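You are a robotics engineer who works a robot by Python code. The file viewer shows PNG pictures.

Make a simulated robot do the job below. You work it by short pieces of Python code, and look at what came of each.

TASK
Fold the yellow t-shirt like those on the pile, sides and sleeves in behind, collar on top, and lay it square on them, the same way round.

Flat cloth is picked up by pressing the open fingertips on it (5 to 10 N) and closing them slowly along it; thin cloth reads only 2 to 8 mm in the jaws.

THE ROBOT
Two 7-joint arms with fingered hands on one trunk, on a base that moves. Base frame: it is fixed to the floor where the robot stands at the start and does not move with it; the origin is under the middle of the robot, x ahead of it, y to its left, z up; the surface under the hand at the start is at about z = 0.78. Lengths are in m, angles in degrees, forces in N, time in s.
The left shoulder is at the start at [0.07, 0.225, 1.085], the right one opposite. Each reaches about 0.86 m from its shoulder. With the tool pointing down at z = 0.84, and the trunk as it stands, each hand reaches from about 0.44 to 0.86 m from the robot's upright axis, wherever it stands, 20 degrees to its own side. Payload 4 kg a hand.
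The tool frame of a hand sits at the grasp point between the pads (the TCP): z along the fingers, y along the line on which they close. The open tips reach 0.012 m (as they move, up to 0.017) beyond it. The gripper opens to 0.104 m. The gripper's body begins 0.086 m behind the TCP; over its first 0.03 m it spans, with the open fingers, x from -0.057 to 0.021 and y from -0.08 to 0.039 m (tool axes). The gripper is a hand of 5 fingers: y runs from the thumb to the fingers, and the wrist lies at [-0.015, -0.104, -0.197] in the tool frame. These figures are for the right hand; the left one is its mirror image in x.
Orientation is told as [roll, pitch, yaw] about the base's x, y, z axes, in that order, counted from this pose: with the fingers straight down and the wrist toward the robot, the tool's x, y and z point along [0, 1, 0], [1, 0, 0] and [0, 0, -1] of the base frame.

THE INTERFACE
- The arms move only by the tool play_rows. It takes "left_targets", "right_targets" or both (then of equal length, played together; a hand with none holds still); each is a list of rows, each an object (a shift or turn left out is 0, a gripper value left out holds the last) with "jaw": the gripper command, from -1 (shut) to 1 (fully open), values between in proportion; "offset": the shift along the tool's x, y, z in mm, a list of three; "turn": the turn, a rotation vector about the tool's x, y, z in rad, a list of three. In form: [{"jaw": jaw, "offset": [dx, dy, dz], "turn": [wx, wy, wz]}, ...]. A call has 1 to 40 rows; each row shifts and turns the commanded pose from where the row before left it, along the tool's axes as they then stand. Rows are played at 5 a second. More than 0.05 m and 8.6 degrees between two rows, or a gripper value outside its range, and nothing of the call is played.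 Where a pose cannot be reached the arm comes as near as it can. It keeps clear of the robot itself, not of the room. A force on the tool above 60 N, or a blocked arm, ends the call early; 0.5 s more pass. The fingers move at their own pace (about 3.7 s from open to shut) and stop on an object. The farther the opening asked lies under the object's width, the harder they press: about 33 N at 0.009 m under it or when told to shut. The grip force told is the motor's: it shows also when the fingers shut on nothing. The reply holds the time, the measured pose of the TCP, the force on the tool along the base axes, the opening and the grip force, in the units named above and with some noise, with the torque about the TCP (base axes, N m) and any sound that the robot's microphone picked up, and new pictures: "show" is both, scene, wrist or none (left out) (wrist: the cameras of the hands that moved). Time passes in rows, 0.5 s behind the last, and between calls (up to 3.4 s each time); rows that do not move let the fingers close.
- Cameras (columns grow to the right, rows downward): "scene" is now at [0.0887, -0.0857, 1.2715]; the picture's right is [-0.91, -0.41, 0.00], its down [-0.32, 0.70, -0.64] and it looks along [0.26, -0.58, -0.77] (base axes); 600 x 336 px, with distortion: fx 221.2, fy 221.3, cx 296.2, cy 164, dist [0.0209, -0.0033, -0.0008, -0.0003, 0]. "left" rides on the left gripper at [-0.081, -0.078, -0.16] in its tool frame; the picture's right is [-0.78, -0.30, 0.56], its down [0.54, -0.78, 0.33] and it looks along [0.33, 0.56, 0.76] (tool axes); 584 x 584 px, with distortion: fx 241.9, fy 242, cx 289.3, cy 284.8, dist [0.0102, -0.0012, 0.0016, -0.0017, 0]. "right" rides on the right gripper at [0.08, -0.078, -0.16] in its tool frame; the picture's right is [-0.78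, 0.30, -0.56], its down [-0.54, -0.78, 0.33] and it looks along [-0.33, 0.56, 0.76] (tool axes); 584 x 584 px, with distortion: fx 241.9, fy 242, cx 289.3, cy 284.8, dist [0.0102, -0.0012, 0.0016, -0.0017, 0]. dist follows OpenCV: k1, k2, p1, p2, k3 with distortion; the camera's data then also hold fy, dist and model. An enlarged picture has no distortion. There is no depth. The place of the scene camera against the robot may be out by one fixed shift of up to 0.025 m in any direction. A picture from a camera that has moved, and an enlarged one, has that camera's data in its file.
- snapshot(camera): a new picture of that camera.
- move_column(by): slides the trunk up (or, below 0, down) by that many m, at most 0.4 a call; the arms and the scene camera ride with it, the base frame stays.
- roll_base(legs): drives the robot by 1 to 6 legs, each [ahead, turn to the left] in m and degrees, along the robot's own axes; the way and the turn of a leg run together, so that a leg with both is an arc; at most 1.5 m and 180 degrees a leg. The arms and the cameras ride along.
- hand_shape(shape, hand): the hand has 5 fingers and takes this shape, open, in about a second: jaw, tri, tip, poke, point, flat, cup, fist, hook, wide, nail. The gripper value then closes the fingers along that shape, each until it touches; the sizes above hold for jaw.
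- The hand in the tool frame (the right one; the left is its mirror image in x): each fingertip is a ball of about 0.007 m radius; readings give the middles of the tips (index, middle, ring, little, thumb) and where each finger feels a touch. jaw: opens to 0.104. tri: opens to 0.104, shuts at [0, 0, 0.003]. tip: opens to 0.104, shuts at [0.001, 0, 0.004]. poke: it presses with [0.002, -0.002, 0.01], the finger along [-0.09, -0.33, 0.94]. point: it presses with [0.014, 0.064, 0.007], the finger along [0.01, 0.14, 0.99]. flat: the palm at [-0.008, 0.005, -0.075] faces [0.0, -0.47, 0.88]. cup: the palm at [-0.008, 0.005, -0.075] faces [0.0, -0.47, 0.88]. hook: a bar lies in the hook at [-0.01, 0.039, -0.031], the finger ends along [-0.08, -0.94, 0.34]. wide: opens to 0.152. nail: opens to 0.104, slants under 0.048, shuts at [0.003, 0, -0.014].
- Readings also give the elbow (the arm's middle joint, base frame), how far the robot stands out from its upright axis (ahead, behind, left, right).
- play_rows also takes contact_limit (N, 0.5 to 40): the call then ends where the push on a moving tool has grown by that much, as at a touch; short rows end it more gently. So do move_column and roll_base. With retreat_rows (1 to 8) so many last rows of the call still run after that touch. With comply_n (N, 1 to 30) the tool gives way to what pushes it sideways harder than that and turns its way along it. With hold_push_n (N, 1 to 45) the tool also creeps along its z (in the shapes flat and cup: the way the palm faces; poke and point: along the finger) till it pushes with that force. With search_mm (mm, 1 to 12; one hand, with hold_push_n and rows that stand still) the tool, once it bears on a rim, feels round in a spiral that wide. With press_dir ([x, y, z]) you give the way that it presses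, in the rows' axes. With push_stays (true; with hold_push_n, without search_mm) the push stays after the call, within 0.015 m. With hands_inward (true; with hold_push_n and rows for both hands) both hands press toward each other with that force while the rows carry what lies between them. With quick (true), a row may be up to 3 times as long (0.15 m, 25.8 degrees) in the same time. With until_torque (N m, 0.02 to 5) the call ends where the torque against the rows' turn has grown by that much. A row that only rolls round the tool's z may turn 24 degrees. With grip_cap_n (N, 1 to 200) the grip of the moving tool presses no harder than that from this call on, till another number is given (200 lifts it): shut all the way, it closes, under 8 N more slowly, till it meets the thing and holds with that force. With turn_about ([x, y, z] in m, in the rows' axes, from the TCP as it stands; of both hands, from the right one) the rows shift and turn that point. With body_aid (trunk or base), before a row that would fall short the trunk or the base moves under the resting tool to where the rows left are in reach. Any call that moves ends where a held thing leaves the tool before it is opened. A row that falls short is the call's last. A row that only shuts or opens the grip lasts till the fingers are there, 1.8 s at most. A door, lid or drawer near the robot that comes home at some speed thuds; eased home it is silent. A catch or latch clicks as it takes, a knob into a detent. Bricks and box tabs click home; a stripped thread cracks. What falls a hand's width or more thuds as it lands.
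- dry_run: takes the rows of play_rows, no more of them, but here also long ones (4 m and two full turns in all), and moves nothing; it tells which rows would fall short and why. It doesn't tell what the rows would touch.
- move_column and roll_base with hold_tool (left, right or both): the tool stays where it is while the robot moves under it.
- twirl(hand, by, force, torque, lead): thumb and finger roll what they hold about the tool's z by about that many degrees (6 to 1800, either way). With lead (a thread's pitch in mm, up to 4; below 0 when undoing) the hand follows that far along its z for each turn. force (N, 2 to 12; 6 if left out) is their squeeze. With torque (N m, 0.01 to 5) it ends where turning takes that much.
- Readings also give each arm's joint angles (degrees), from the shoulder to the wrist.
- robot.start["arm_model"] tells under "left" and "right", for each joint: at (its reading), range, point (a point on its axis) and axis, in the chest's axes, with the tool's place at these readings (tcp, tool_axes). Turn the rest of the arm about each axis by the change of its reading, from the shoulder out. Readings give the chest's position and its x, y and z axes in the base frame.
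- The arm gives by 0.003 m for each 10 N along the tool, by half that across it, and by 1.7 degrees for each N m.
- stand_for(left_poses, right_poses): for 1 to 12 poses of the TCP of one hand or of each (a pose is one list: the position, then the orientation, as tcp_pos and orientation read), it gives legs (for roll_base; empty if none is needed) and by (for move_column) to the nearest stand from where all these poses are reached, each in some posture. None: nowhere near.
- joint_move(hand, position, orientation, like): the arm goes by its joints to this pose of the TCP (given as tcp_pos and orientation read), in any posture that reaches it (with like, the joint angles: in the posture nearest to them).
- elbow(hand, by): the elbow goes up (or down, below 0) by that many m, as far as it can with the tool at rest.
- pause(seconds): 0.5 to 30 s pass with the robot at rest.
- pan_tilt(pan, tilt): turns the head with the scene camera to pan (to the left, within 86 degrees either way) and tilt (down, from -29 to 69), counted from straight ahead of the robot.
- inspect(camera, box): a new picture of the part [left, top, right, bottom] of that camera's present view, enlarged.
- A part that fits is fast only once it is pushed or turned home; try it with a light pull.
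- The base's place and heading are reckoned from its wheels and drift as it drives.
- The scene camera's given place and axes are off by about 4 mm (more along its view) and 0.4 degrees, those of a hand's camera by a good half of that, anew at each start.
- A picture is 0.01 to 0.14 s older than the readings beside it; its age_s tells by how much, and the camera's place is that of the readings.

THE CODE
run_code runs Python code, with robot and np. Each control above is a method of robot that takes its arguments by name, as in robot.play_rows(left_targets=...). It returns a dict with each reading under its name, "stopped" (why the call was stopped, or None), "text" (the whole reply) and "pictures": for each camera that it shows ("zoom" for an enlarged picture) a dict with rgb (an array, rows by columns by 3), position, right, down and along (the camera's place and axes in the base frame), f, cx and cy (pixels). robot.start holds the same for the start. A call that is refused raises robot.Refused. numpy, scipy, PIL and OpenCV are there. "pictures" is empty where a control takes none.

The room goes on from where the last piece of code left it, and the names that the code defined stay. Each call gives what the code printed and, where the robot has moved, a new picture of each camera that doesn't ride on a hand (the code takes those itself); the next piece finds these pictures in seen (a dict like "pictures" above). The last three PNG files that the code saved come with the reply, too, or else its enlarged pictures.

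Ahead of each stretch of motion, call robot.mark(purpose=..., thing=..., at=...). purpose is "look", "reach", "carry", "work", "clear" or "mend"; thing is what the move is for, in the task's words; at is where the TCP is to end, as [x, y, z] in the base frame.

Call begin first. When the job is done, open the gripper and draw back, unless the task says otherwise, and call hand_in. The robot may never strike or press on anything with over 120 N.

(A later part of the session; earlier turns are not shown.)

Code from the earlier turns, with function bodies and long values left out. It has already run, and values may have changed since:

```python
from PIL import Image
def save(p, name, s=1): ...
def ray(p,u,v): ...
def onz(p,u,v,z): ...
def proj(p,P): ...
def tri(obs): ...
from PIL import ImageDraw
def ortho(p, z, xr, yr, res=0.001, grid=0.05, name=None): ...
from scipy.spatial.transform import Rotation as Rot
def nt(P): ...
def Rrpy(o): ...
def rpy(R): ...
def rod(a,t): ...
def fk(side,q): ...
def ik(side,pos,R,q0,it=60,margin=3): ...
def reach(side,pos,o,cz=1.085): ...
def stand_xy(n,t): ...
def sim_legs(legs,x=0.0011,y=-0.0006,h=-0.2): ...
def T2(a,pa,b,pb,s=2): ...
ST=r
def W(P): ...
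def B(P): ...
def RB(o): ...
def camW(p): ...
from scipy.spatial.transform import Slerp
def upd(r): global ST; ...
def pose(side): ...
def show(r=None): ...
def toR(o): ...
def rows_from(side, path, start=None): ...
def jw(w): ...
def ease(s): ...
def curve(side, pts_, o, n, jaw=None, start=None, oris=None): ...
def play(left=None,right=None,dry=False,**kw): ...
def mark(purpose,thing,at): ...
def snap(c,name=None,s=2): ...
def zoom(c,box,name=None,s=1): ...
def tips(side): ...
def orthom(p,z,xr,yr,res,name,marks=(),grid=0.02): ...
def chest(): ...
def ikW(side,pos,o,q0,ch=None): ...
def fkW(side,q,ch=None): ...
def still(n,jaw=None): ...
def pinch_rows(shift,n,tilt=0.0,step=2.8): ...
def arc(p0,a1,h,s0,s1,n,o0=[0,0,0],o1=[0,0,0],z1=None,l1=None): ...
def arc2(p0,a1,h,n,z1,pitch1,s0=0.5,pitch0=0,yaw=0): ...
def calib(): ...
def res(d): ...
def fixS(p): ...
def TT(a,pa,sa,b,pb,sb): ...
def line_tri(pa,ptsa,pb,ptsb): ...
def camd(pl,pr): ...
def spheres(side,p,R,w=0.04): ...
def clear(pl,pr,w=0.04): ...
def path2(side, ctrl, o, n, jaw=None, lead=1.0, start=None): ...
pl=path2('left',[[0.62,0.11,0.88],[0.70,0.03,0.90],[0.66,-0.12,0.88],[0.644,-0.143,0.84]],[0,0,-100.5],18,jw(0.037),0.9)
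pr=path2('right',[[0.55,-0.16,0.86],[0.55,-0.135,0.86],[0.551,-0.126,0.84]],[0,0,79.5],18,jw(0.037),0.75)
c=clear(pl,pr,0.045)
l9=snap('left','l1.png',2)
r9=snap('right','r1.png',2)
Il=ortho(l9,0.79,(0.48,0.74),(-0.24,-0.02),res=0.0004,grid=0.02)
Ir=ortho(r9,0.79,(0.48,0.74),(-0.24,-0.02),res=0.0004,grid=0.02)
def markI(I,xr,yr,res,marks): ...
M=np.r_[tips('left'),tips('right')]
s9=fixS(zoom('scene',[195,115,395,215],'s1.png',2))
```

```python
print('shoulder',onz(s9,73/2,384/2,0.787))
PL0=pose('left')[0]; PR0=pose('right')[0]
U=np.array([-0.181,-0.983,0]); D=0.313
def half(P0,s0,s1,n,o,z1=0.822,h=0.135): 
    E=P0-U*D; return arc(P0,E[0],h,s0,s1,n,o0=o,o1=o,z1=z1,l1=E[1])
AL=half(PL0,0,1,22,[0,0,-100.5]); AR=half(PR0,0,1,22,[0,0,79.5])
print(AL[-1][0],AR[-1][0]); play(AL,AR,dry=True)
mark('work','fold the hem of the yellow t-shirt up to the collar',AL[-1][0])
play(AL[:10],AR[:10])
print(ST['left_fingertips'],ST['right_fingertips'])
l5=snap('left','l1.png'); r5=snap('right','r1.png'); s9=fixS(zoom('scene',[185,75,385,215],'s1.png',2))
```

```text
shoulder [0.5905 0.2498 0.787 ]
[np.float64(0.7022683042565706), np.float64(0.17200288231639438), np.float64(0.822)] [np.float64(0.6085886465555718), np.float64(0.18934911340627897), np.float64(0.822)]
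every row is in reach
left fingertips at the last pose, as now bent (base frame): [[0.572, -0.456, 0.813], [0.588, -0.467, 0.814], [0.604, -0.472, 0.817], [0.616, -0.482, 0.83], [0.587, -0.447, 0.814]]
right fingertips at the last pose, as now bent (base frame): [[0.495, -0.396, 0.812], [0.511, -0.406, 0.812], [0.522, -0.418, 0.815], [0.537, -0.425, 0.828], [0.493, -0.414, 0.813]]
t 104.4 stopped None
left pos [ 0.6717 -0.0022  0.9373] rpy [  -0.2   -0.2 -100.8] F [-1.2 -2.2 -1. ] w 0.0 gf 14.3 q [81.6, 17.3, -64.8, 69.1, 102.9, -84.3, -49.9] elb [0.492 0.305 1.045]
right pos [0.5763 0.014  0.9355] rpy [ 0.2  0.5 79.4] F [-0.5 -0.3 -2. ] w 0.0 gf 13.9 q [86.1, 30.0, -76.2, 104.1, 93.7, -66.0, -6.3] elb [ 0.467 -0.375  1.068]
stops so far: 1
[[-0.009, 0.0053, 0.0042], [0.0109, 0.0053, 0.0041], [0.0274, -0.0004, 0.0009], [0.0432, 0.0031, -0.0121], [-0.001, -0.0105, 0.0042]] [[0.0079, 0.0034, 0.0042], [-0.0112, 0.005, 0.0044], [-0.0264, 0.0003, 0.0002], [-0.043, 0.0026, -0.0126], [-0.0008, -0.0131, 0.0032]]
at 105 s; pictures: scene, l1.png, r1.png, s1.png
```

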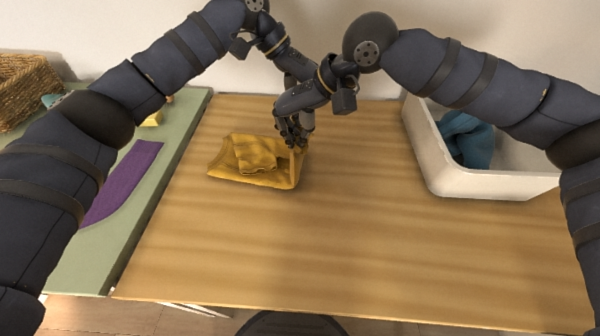

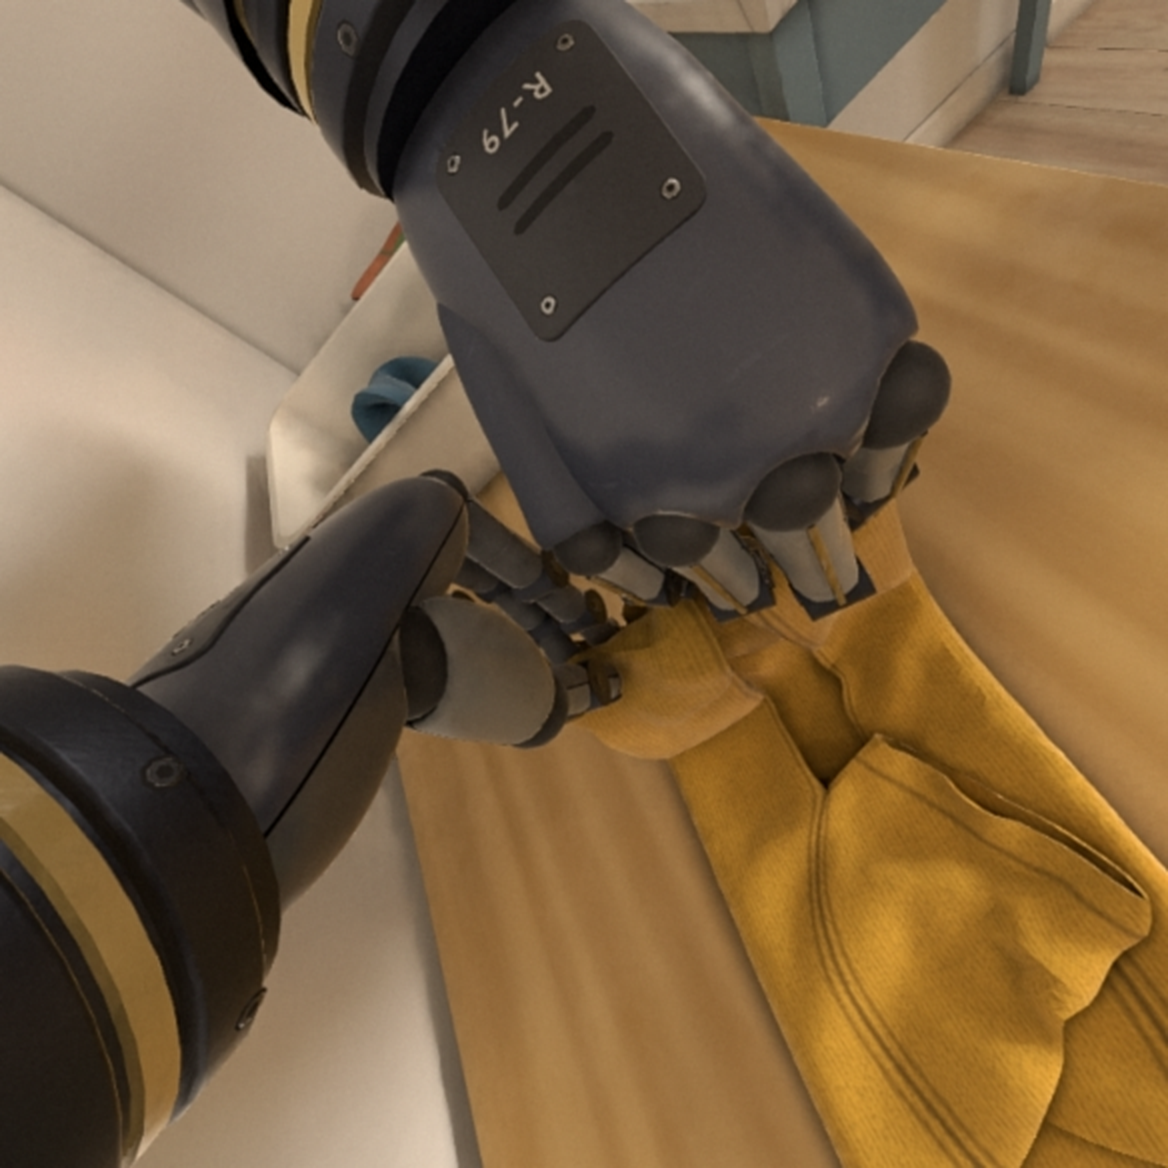

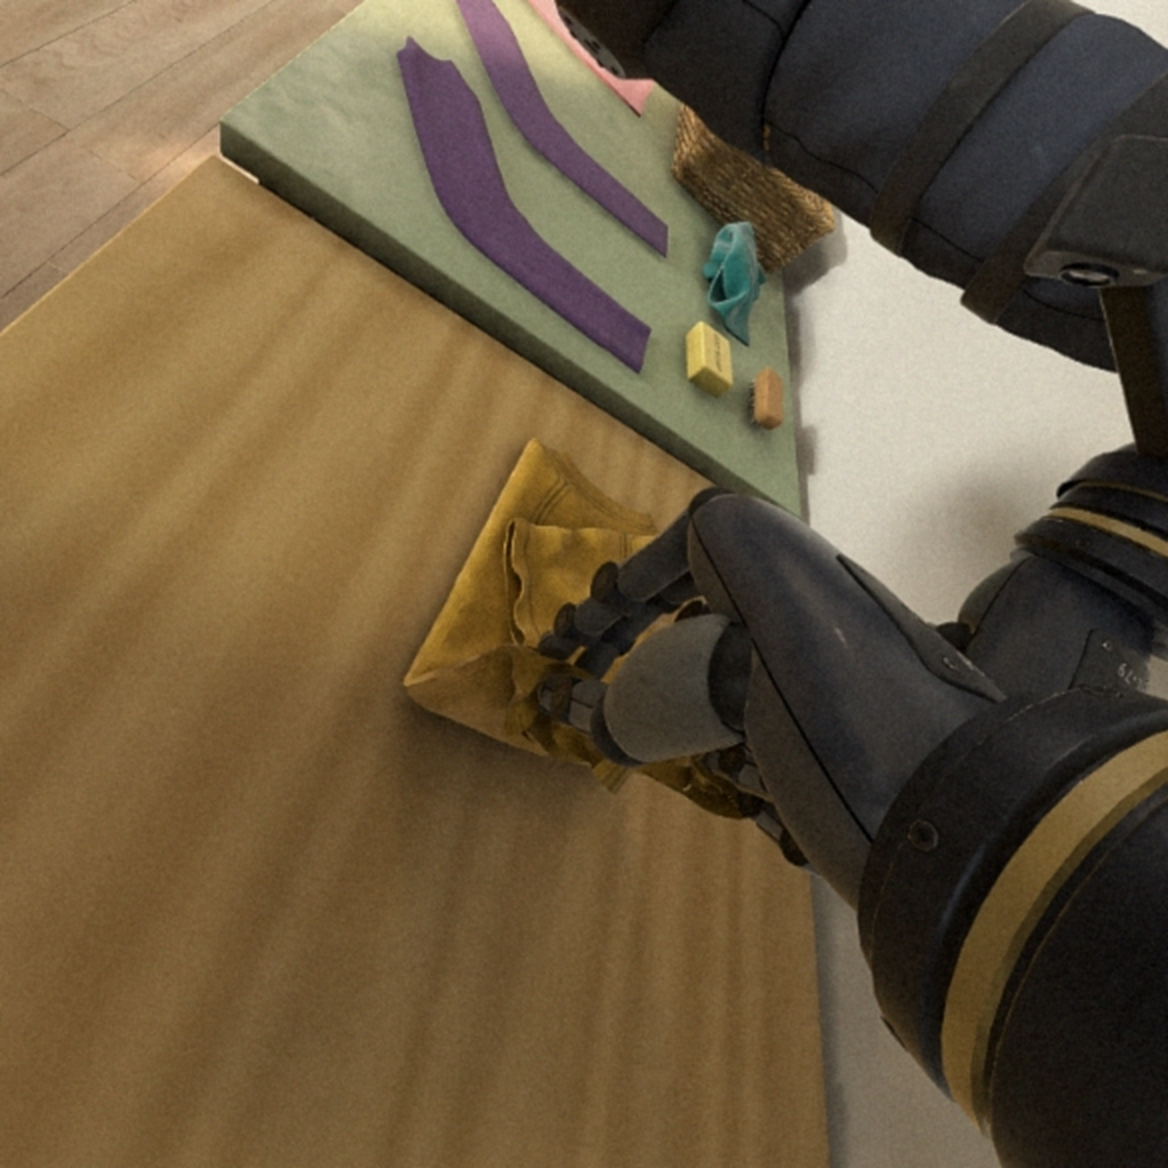

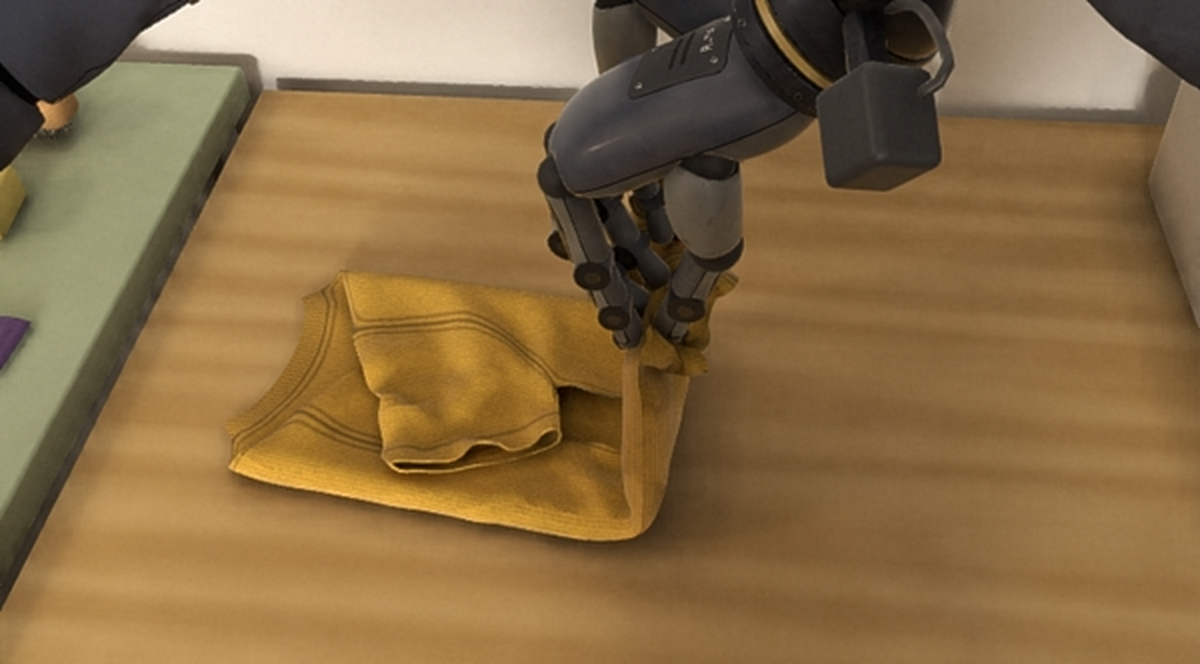

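```python
AL=half(PL0,10/22,1,13,[0,0,-100.5],h=0.132); AR=half(PR0,10/22,1,13,[0,0,79.5],h=0.132)
play(AL,AR)
l5=snap('left','l1.png'); r5=snap('right','r1.png'); s9=fixS(zoom('scene',[175,105,335,205],'s1.png',2))
```

```text
t 108.0 stopped None
left pos [0.7023 0.1722 0.8216] rpy [  -0.3    0.3 -100.3] F [ 1.3 -1.5  0.4] w 0.0 gf 13.9 q [70.8, 32.7, -64.2, 62.5, 104.1, -85.7, -74.4] elb [0.449 0.386 0.997]
right pos [0.6084 0.1898 0.8226] rpy [-0.1 -0.3 79.9] F [ 0.2 -0.4  0.6] w 0.0 gf 14.3 q [78.5, 0.2, -85.8, 74.2, 82.7, -53.8, -8.3] elb [ 0.496 -0.209  1.019]
stops so far: 1
at 108 s; pictures: scene, l1.png, r1.png, s1.png
```

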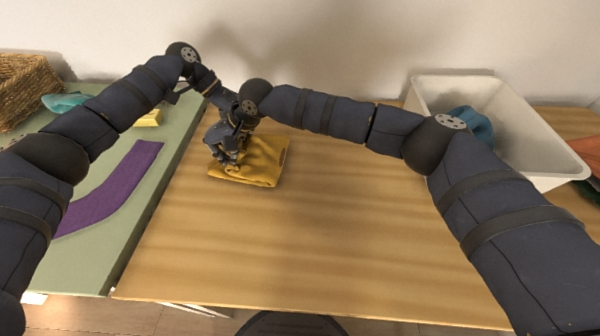

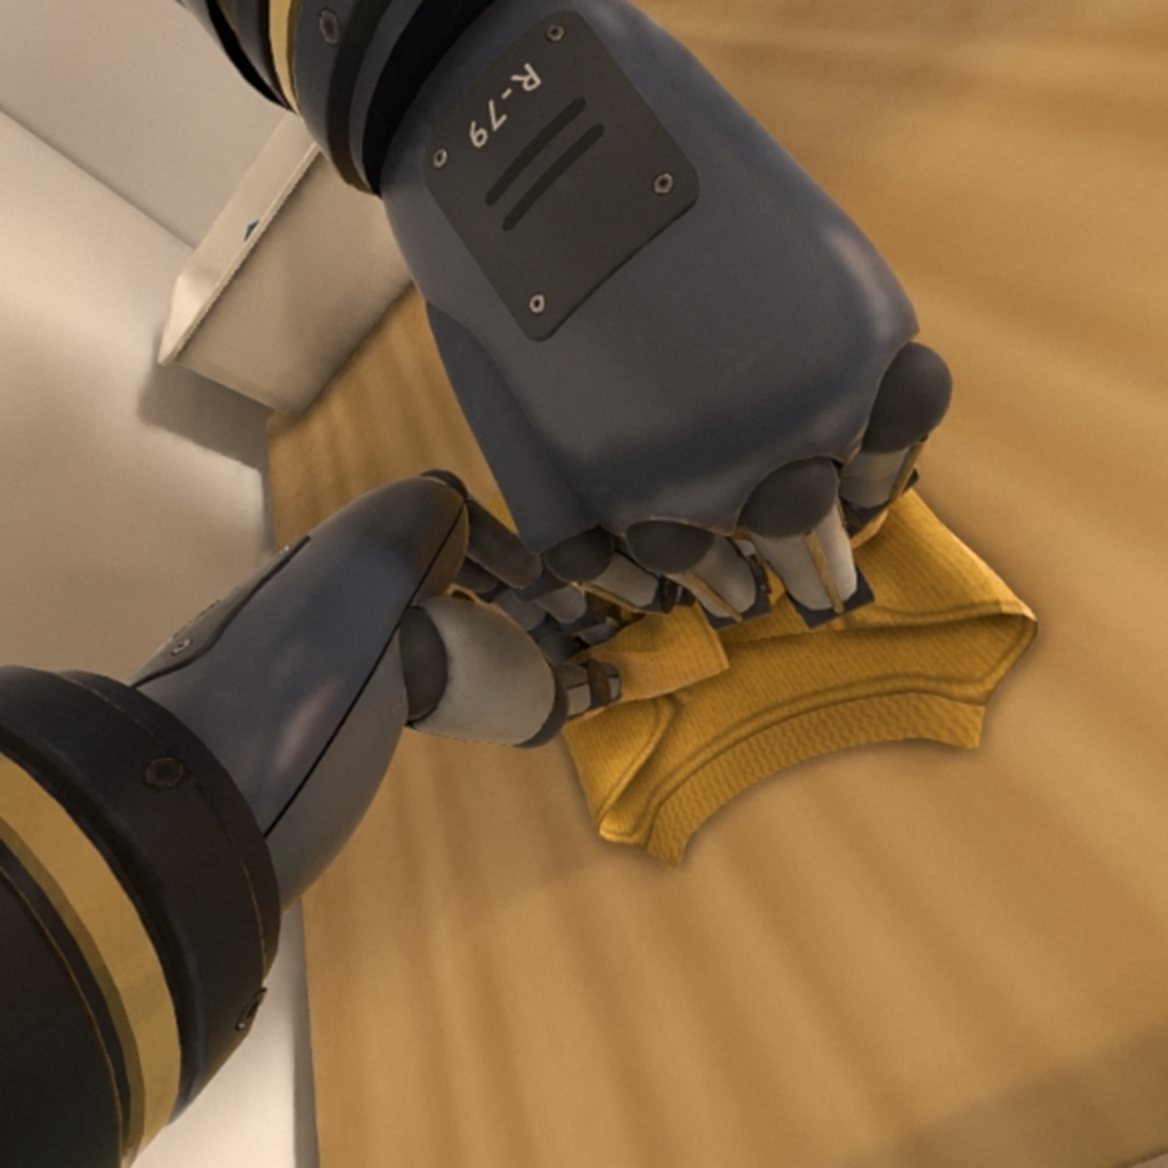

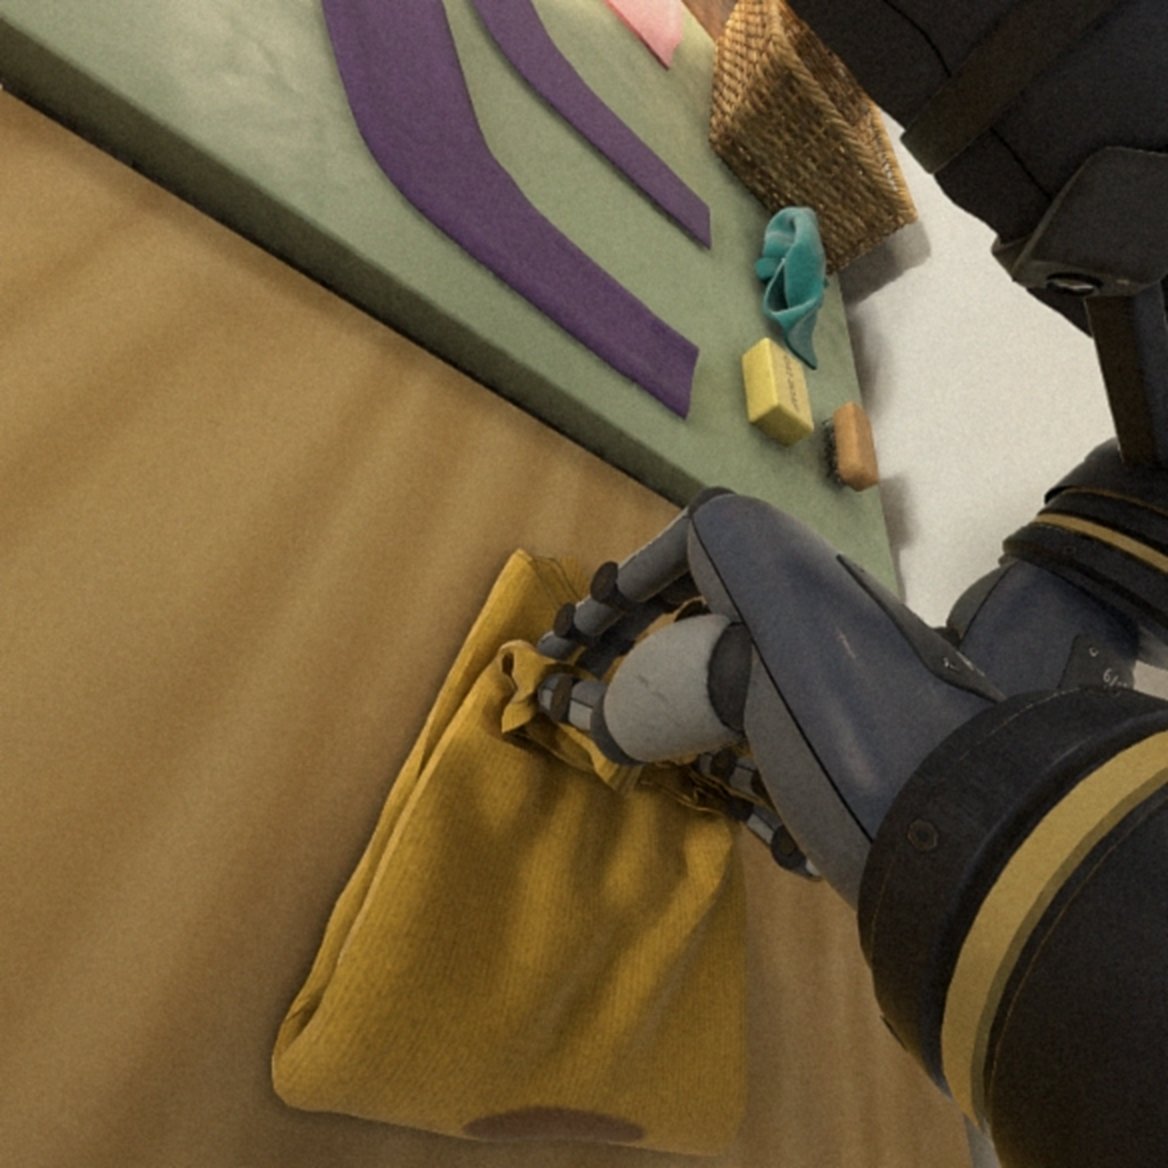

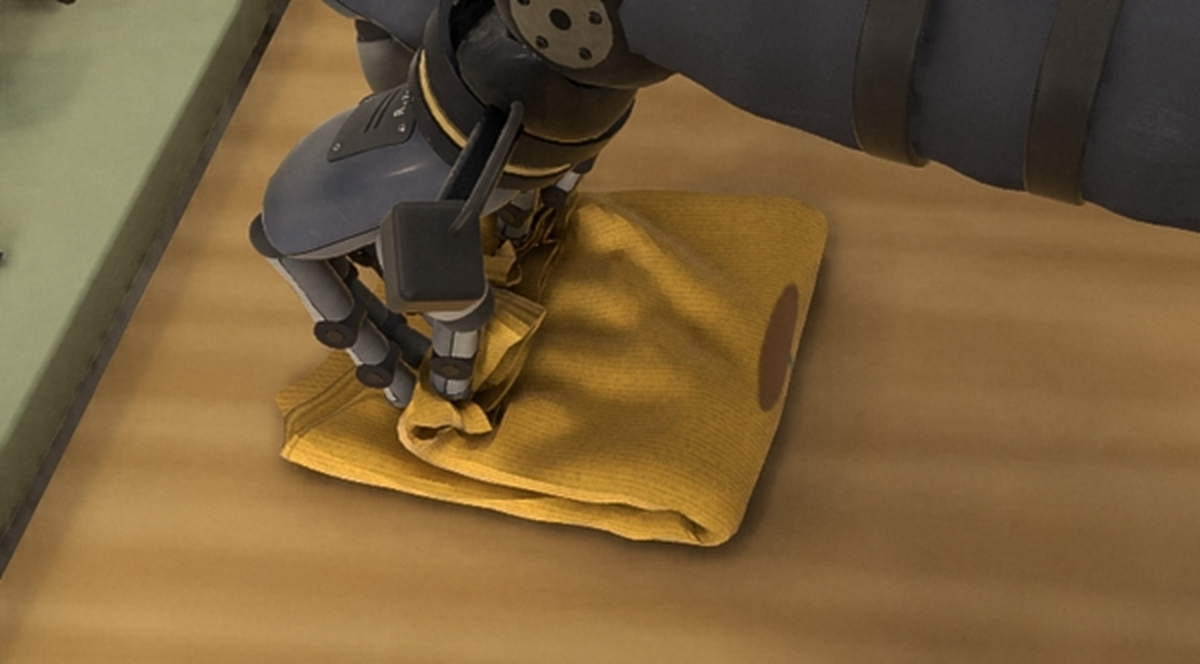

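```python
n1=onz(l5,979/2,748/2,0.783); n2=onz(l5,677/2,866/2,0.783); print('neck',n1,n2,(n1+n2)/2)
print('shoulders',onz(l5,1037/2,622/2,0.787),onz(l5,600/2,835/2,0.787))
for a in [(275,1090),(400,1122),(560,1142),(735,1152)]: print('R fold',onz(r5,a[0]/2,a[1]/2,0.795))
for a in [(735,535),(770,450),(800,340),(826,225)]: print('S fold',onz(s9,a[0]/2,a[1]/2,0.795))
print('print top',TT(r5,(465,1130),2,s9,(768,411),2),TT(r5,(643,1134),2,s9,(793,284),2))
print('tab',TT(r5,(622,791),2,s9,(545,309),2),TT(r5,(503,732),2,s9,(491,430),2),TT(r5,(505,648),2,s9,(402,430),2))
ortho(r5,0.80,(0.5,0.8),(-0.02,0.3),res=0.0004,grid=0.02,name='o1.png')
```

```text
neck [0.6197 0.2626 0.783 ] [0.727  0.2432 0.783 ] [0.6733 0.2529 0.783 ]
shoulders [0.5819 0.2446 0.787 ] [0.7493 0.2191 0.787 ]
R fold [0.5583 0.0615 0.795 ]
R fold [0.5946 0.0532 0.795 ]
R fold [0.6509 0.0449 0.795 ]
R fold [0.7347 0.0359 0.795 ]
S fold [0.557 0.059 0.795]
S fold [0.598  0.0492 0.795 ]
S fold [0.6563 0.0416 0.795 ]
S fold [0.7252 0.0351 0.795 ]
print top (array([0.6137, 0.0516, 0.7995]), 0.0007) (array([0.6819, 0.0467, 0.8011]), 0.0009)
tab (array([0.6503, 0.1483, 0.8129]), 0.0024) (array([0.5918, 0.1586, 0.8102]), 0.0) (array([0.5771, 0.1842, 0.8282]), 0.0016)
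at 108 s; pictures: o1.png
```

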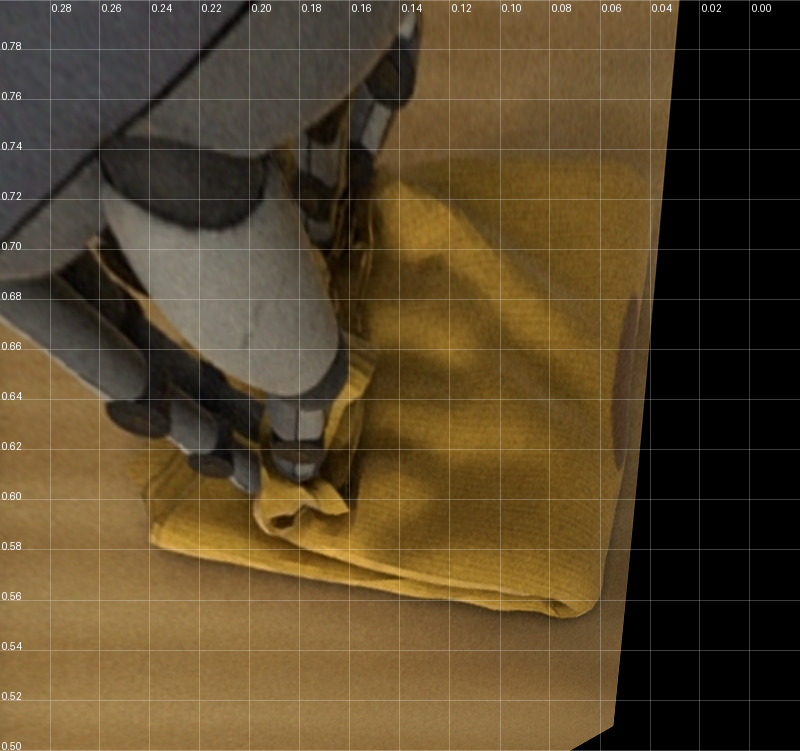

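```python
pL,RL=pose('left'); pR,RR=pose('right')
def tilted(yaw,pitch): return Rrpy([0,pitch,yaw])
n=10; pl=[];pr=[]
for i in range(n):
    f=max(0,(i-1)/(n-2))
    pl.append((pL+U*0.016*f+[0,0,0.024*min(1,1.6*f)],tilted(-100.5,13*f),jw(0.07) if i==0 else None))
    pr.append((pR+U*0.016*f+[0,0,0.021*min(1,1.6*f)],tilted(79.5,-13*f),jw(0.07) if i==0 else None))
c=clear(pl,pr,0.07); print(c); assert c.min()>0.005
mark('clear','hem of the yellow t-shirt',pl[-1][0])
play(pl,pr)
print(tips('left'),tips('right'))
l5=snap('left','l1.png'); r5=snap('right','r1.png'); s9=fixS(zoom('scene',[175,105,335,205],'s1.png',2))
```

```text
[0.016 0.016 0.016 0.016 0.016 0.016 0.016 0.016 0.016 0.016]
t 110.5 stopped None
left pos [0.6991 0.1556 0.8461] rpy [   0.    12.8 -100.6] F [-0.9 -0.1 -0.7] w 0.0725 gf 0.0 q [76.4, 30.0, -68.9, 68.7, 95.6, -88.1, -63.9] elb [0.463 0.372 1.021]
right pos [0.6054 0.1735 0.8441] rpy [  0.1 -13.1  79.3] F [-0.8 -1.5 -2.1] w 0.0697 gf 0.1 q [74.9, 10.3, -82.8, 86.0, 80.6, -43.4, -7.4] elb [ 0.49  -0.266  1.   ]
stops so far: 1
[[0.6854 0.1157 0.8327]
 [0.7026 0.1139 0.8337]
 [0.7181 0.109  0.8365]
 [0.7318 0.1027 0.8492]
 [0.7071 0.1969 0.8529]] [[0.6068 0.2166 0.85  ]
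 [0.6246 0.213  0.849 ]
 [0.6405 0.2095 0.8537]
 [0.6545 0.2042 0.8662]
 [0.5975 0.132  0.8311]]
at 110 s; pictures: scene, l1.png, r1.png, s1.png
```

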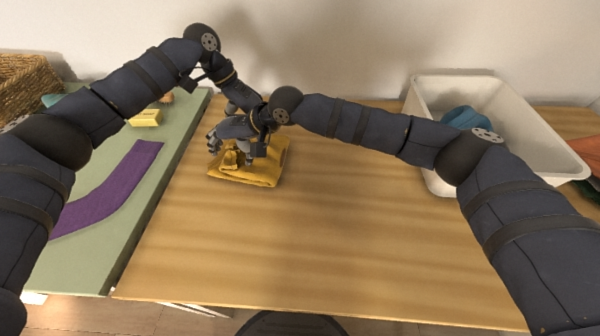

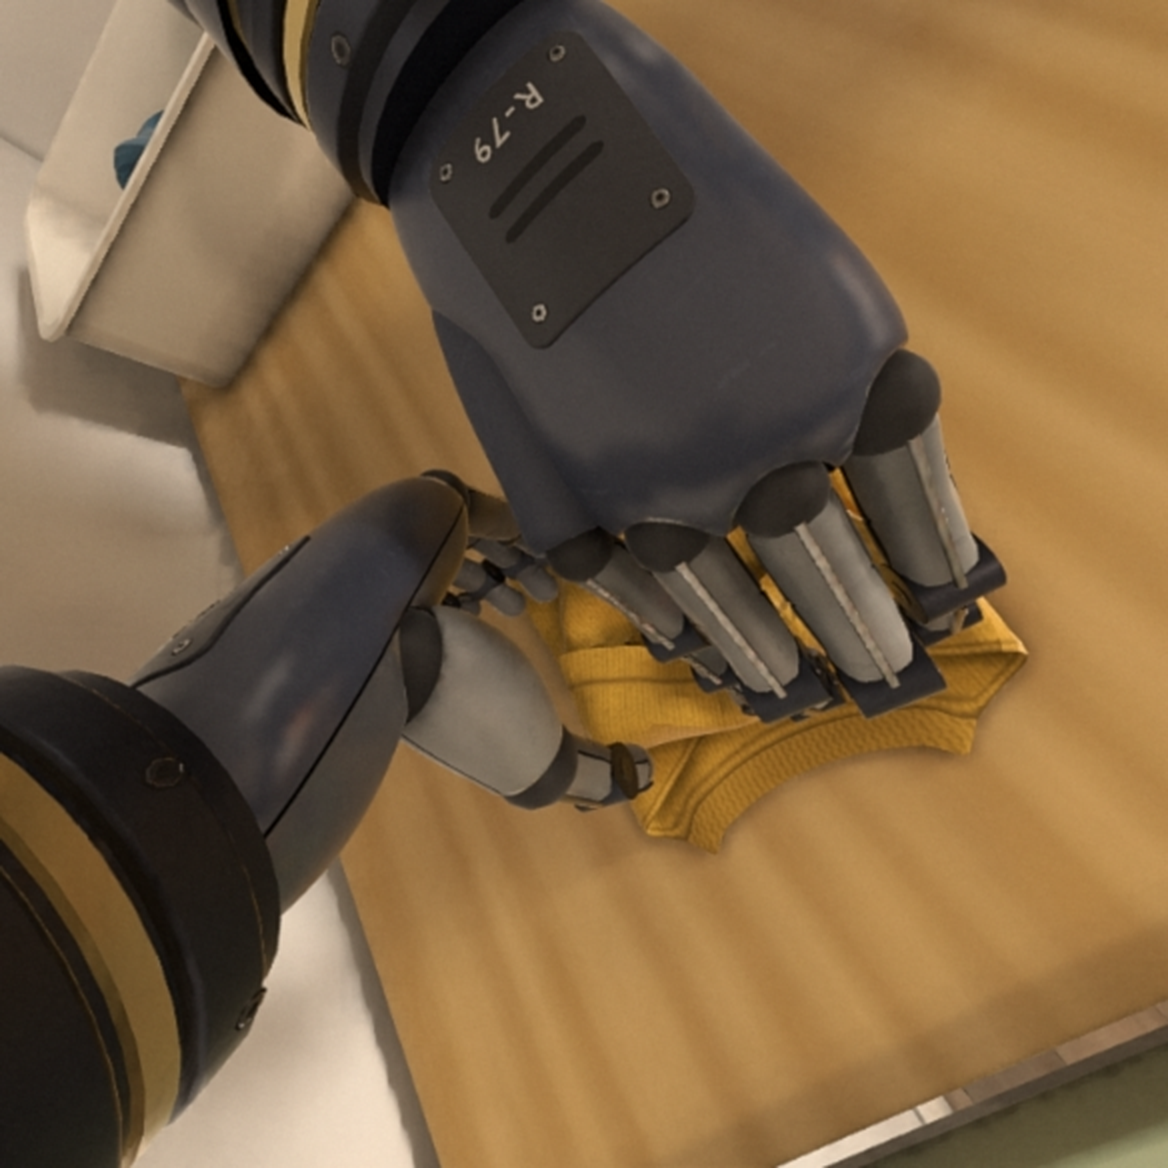

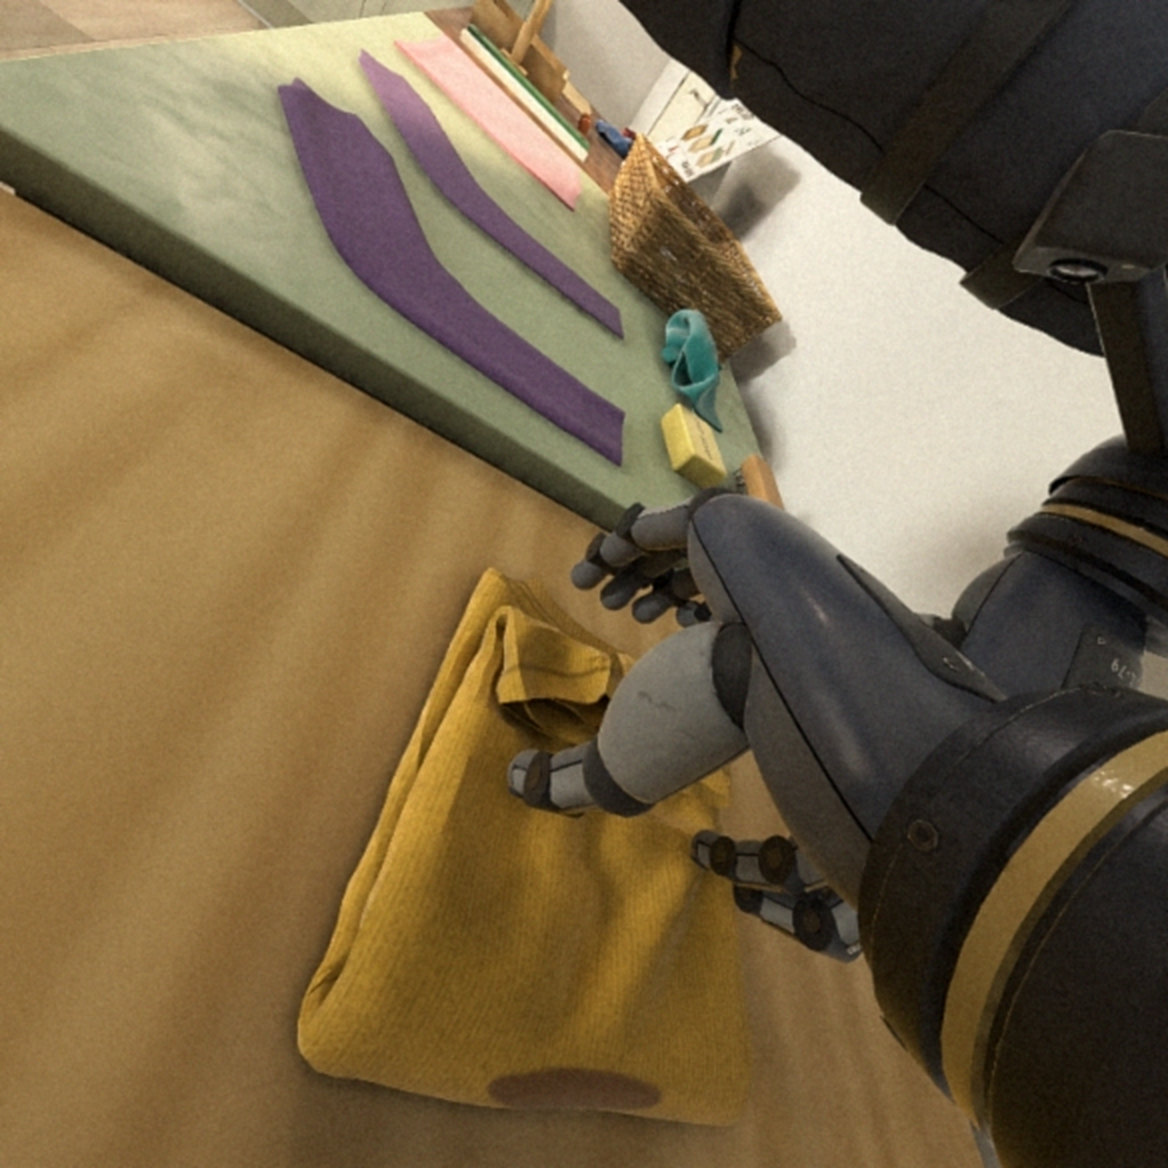

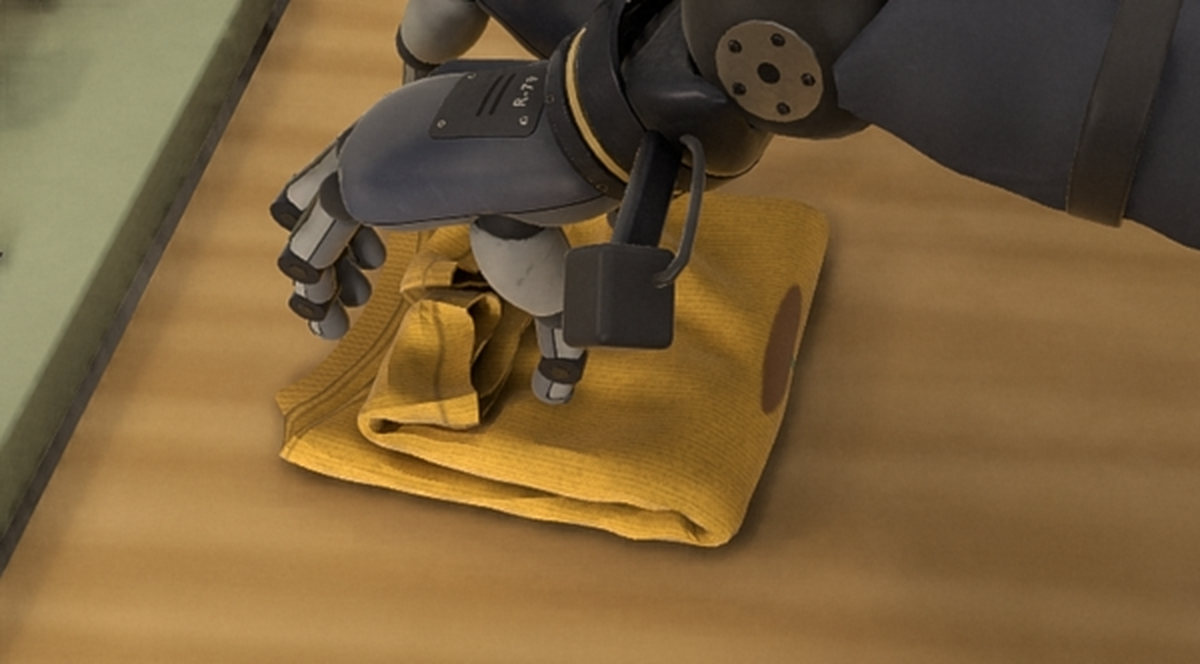

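```python
r9=zoom('right',[210,280,390,460],'r1.png',2); s9=fixS(zoom('scene',[205,135,275,190],'s1.png',2)); l9=zoom('left',[240,270,400,430],'l1.png',2)
```

```text
at 110 s; pictures: r1.png, s1.png, l1.png
```

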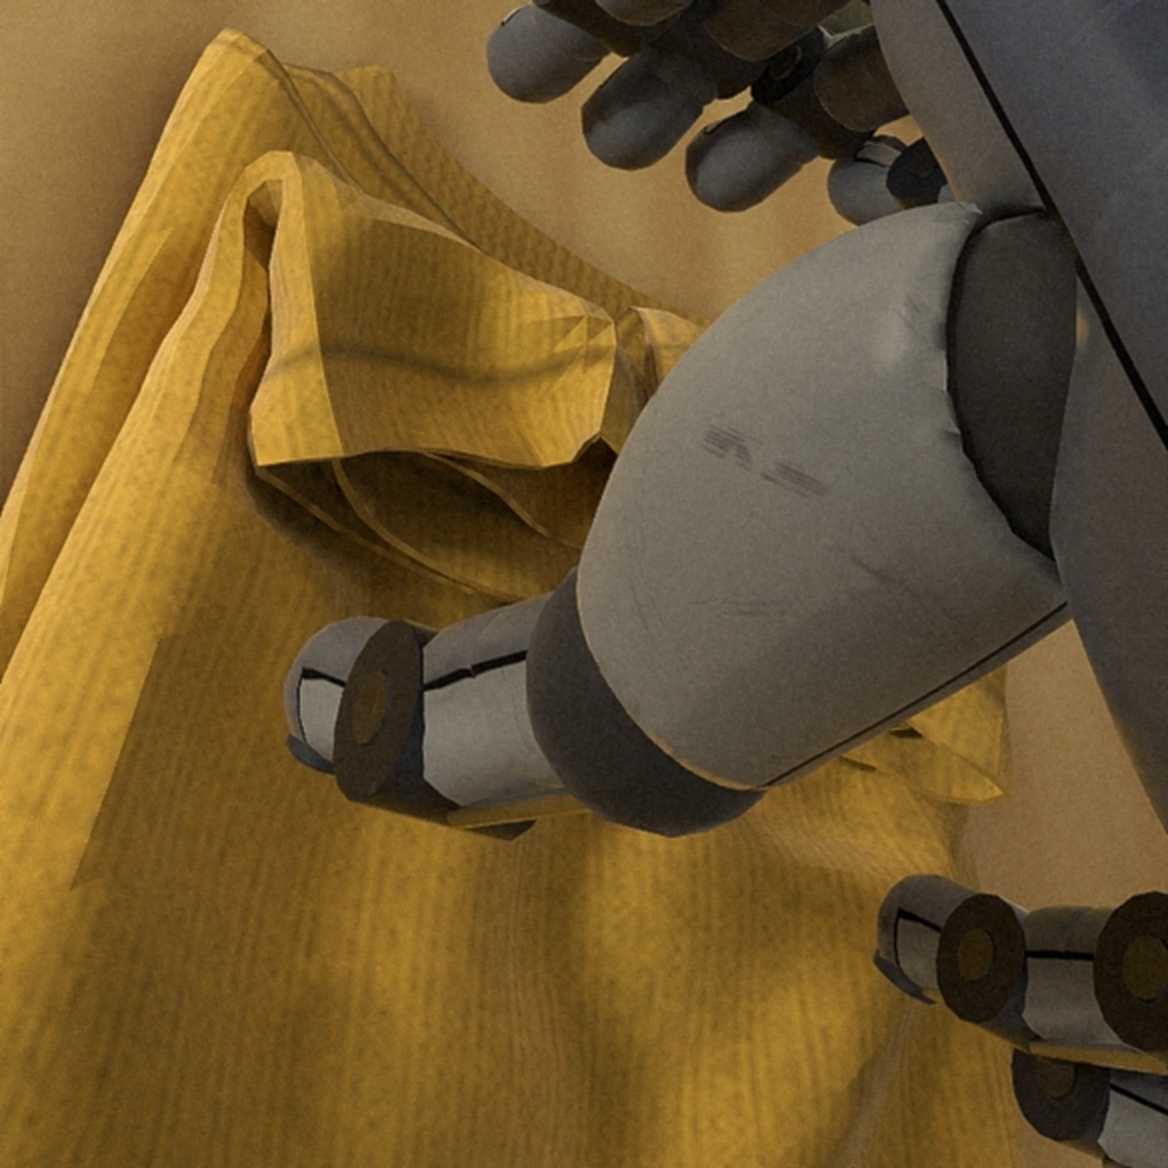

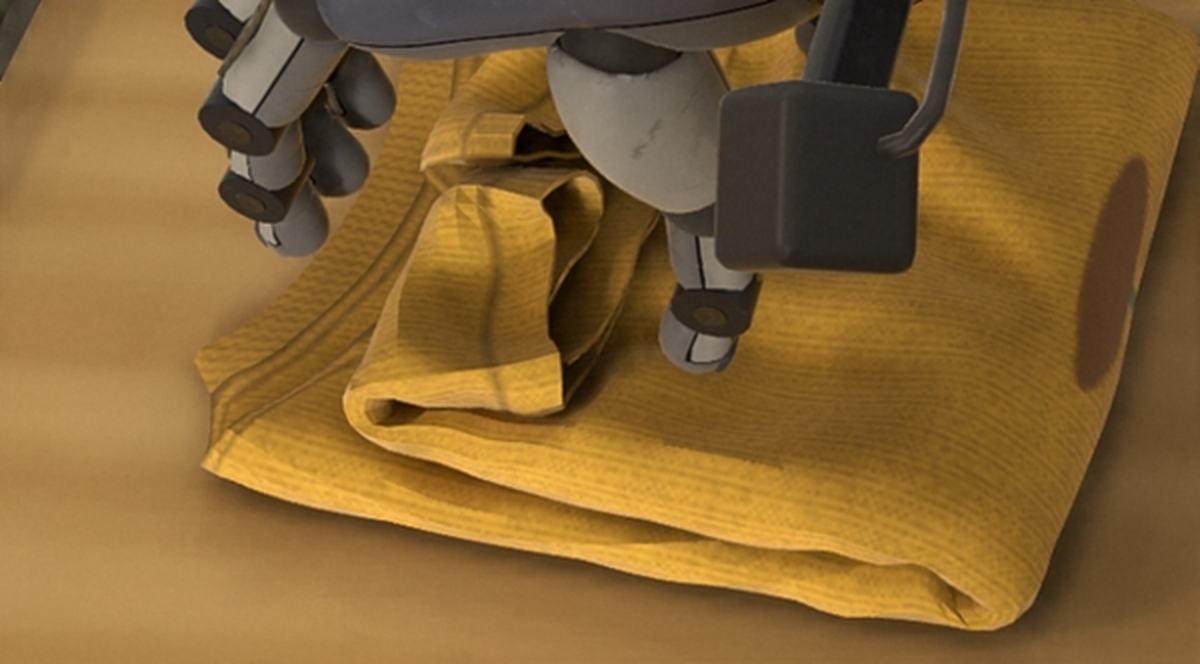

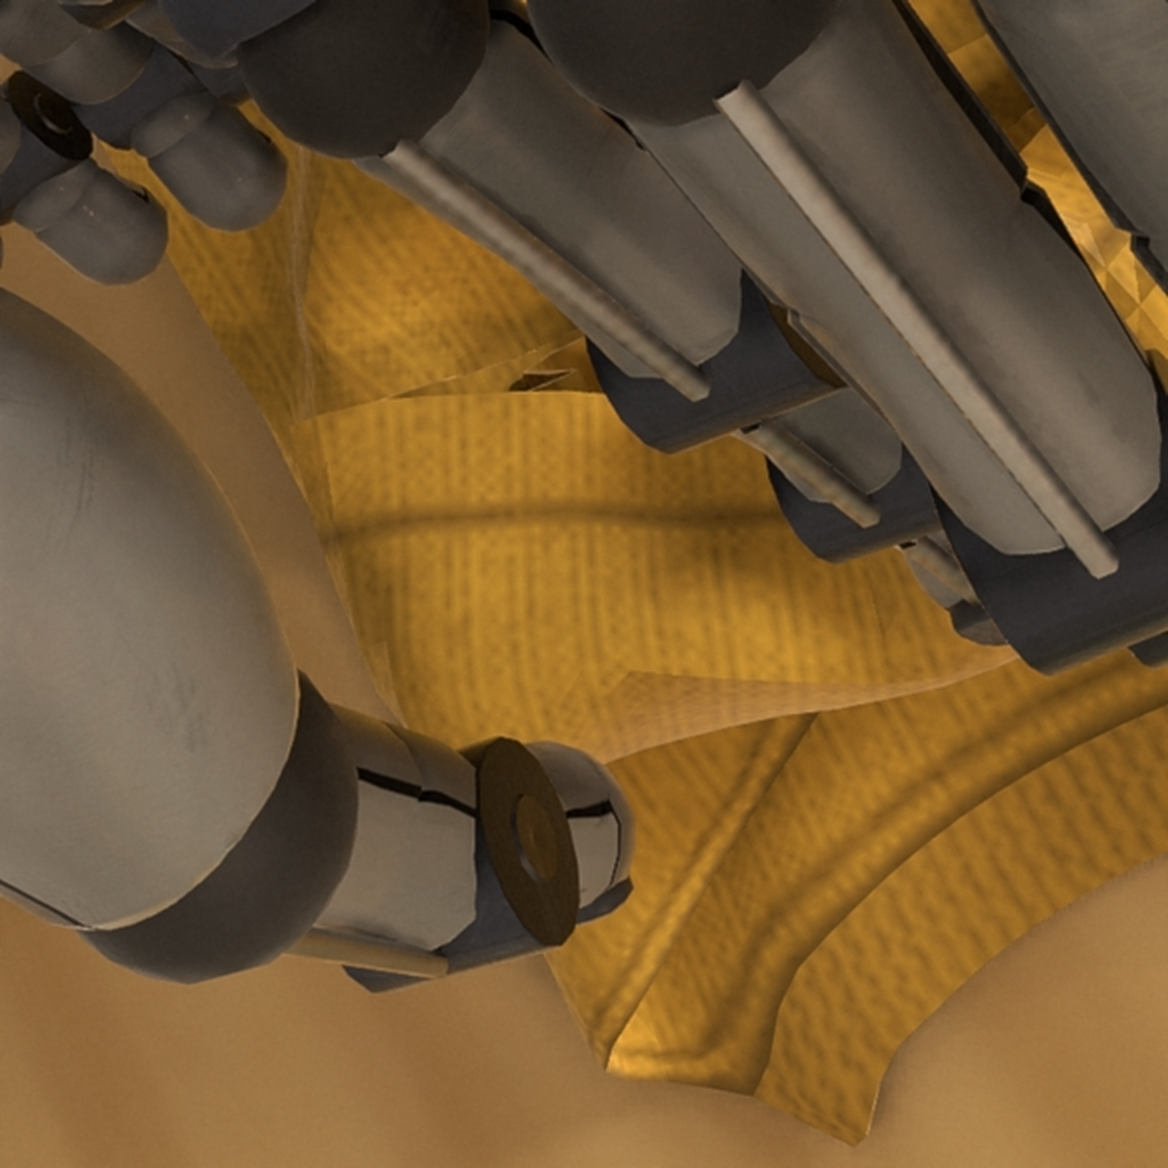

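```python
for k,(a,b) in {'corner low':((257,467),(562,411)),'corner up':((343,457),(559,353)),'flap top':((600,437),(541,202)),'bend':((275,155),(346,395)),'shoulder':((225,30),(202,466)),'neck':((385,68),(196,355))}.items():
    print(k,TT(r9,a,2,s9,b,2))
print(line_tri(r9,[(330,522),(420,568),(495,592)],s9,[(565,405),(590,365),(620,305),(640,250),(660,215)]))
print('far corner',TT(r9,(1003,793),2,l9,(315,417),2))
```

```text
corner low (array([0.5939, 0.1641, 0.8094]), 0.0001)
corner up (array([0.5995, 0.1629, 0.8221]), 0.0007)
flap top (array([0.6367, 0.1741, 0.8283]), 0.0008)
bend (array([0.5883, 0.2074, 0.8172]), 0.002)
shoulder (array([0.5888, 0.2486, 0.789 ]), 0.0009)
neck (array([0.626 , 0.264 , 0.7807]), 0.0009)
[(array([0.6181, 0.1701, 0.7876]), 0.0), (array([0.6291, 0.1636, 0.7954]), 0.0), (array([0.6309, 0.156 , 0.8115]), 0.0)]
far corner (array([0.7134, 0.1413, 0.827 ]), 0.0001)
at 110 s; pictures: none, as the robot has not moved
```

```python
pL,RL=pose('left'); pR,RR=pose('right')
prof=[(0.002,-0.009),(0.008,-0.016),(0.018,-0.017),(0.028,-0.017),(0.038,-0.016),(0.048,-0.0135),(0.058,-0.010),(0.068,-0.006),(0.078,-0.005),(0.088,-0.006),(0.098,-0.009),(0.108,-0.012),(0.116,-0.011),(0.120,0.004),(0.120,0.025)]
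pl=[(pL-U*d+[0,0,dz+0.001],RL,None) for d,dz in prof]; pr=[(pR-U*d+[0,0,dz],RR,None) for d,dz in prof]
mark('work','roll the hem of the yellow t-shirt out flat',pl[-1][0])
play(pl,pr)
l5=snap('left','l1.png'); r5=snap('right','r1.png'); s9=fixS(zoom('scene',[175,105,335,205],'s1.png',2))
```

```text
t 113.9 stopped None
left pos [0.7208 0.2741 0.8727] rpy [   0.1   12.8 -100.6] F [-1.1  0.2 -1.6] w 0.0725 gf 0.0 q [79.7, 36.3, -66.6, 57.0, 97.6, -95.8, -79.6] elb [0.448 0.404 1.042]
right pos [0.628  0.2921 0.8695] rpy [  0.  -13.1  79.3] F [-0.2 -0.7 -0.9] w 0.0697 gf 0.0 q [81.1, -12.2, -84.9, 57.7, 90.5, -42.1, -15.1] elb [ 0.488 -0.137  1.036]
stops so far: 1
at 114 s; pictures: scene, l1.png, r1.png, s1.png
```

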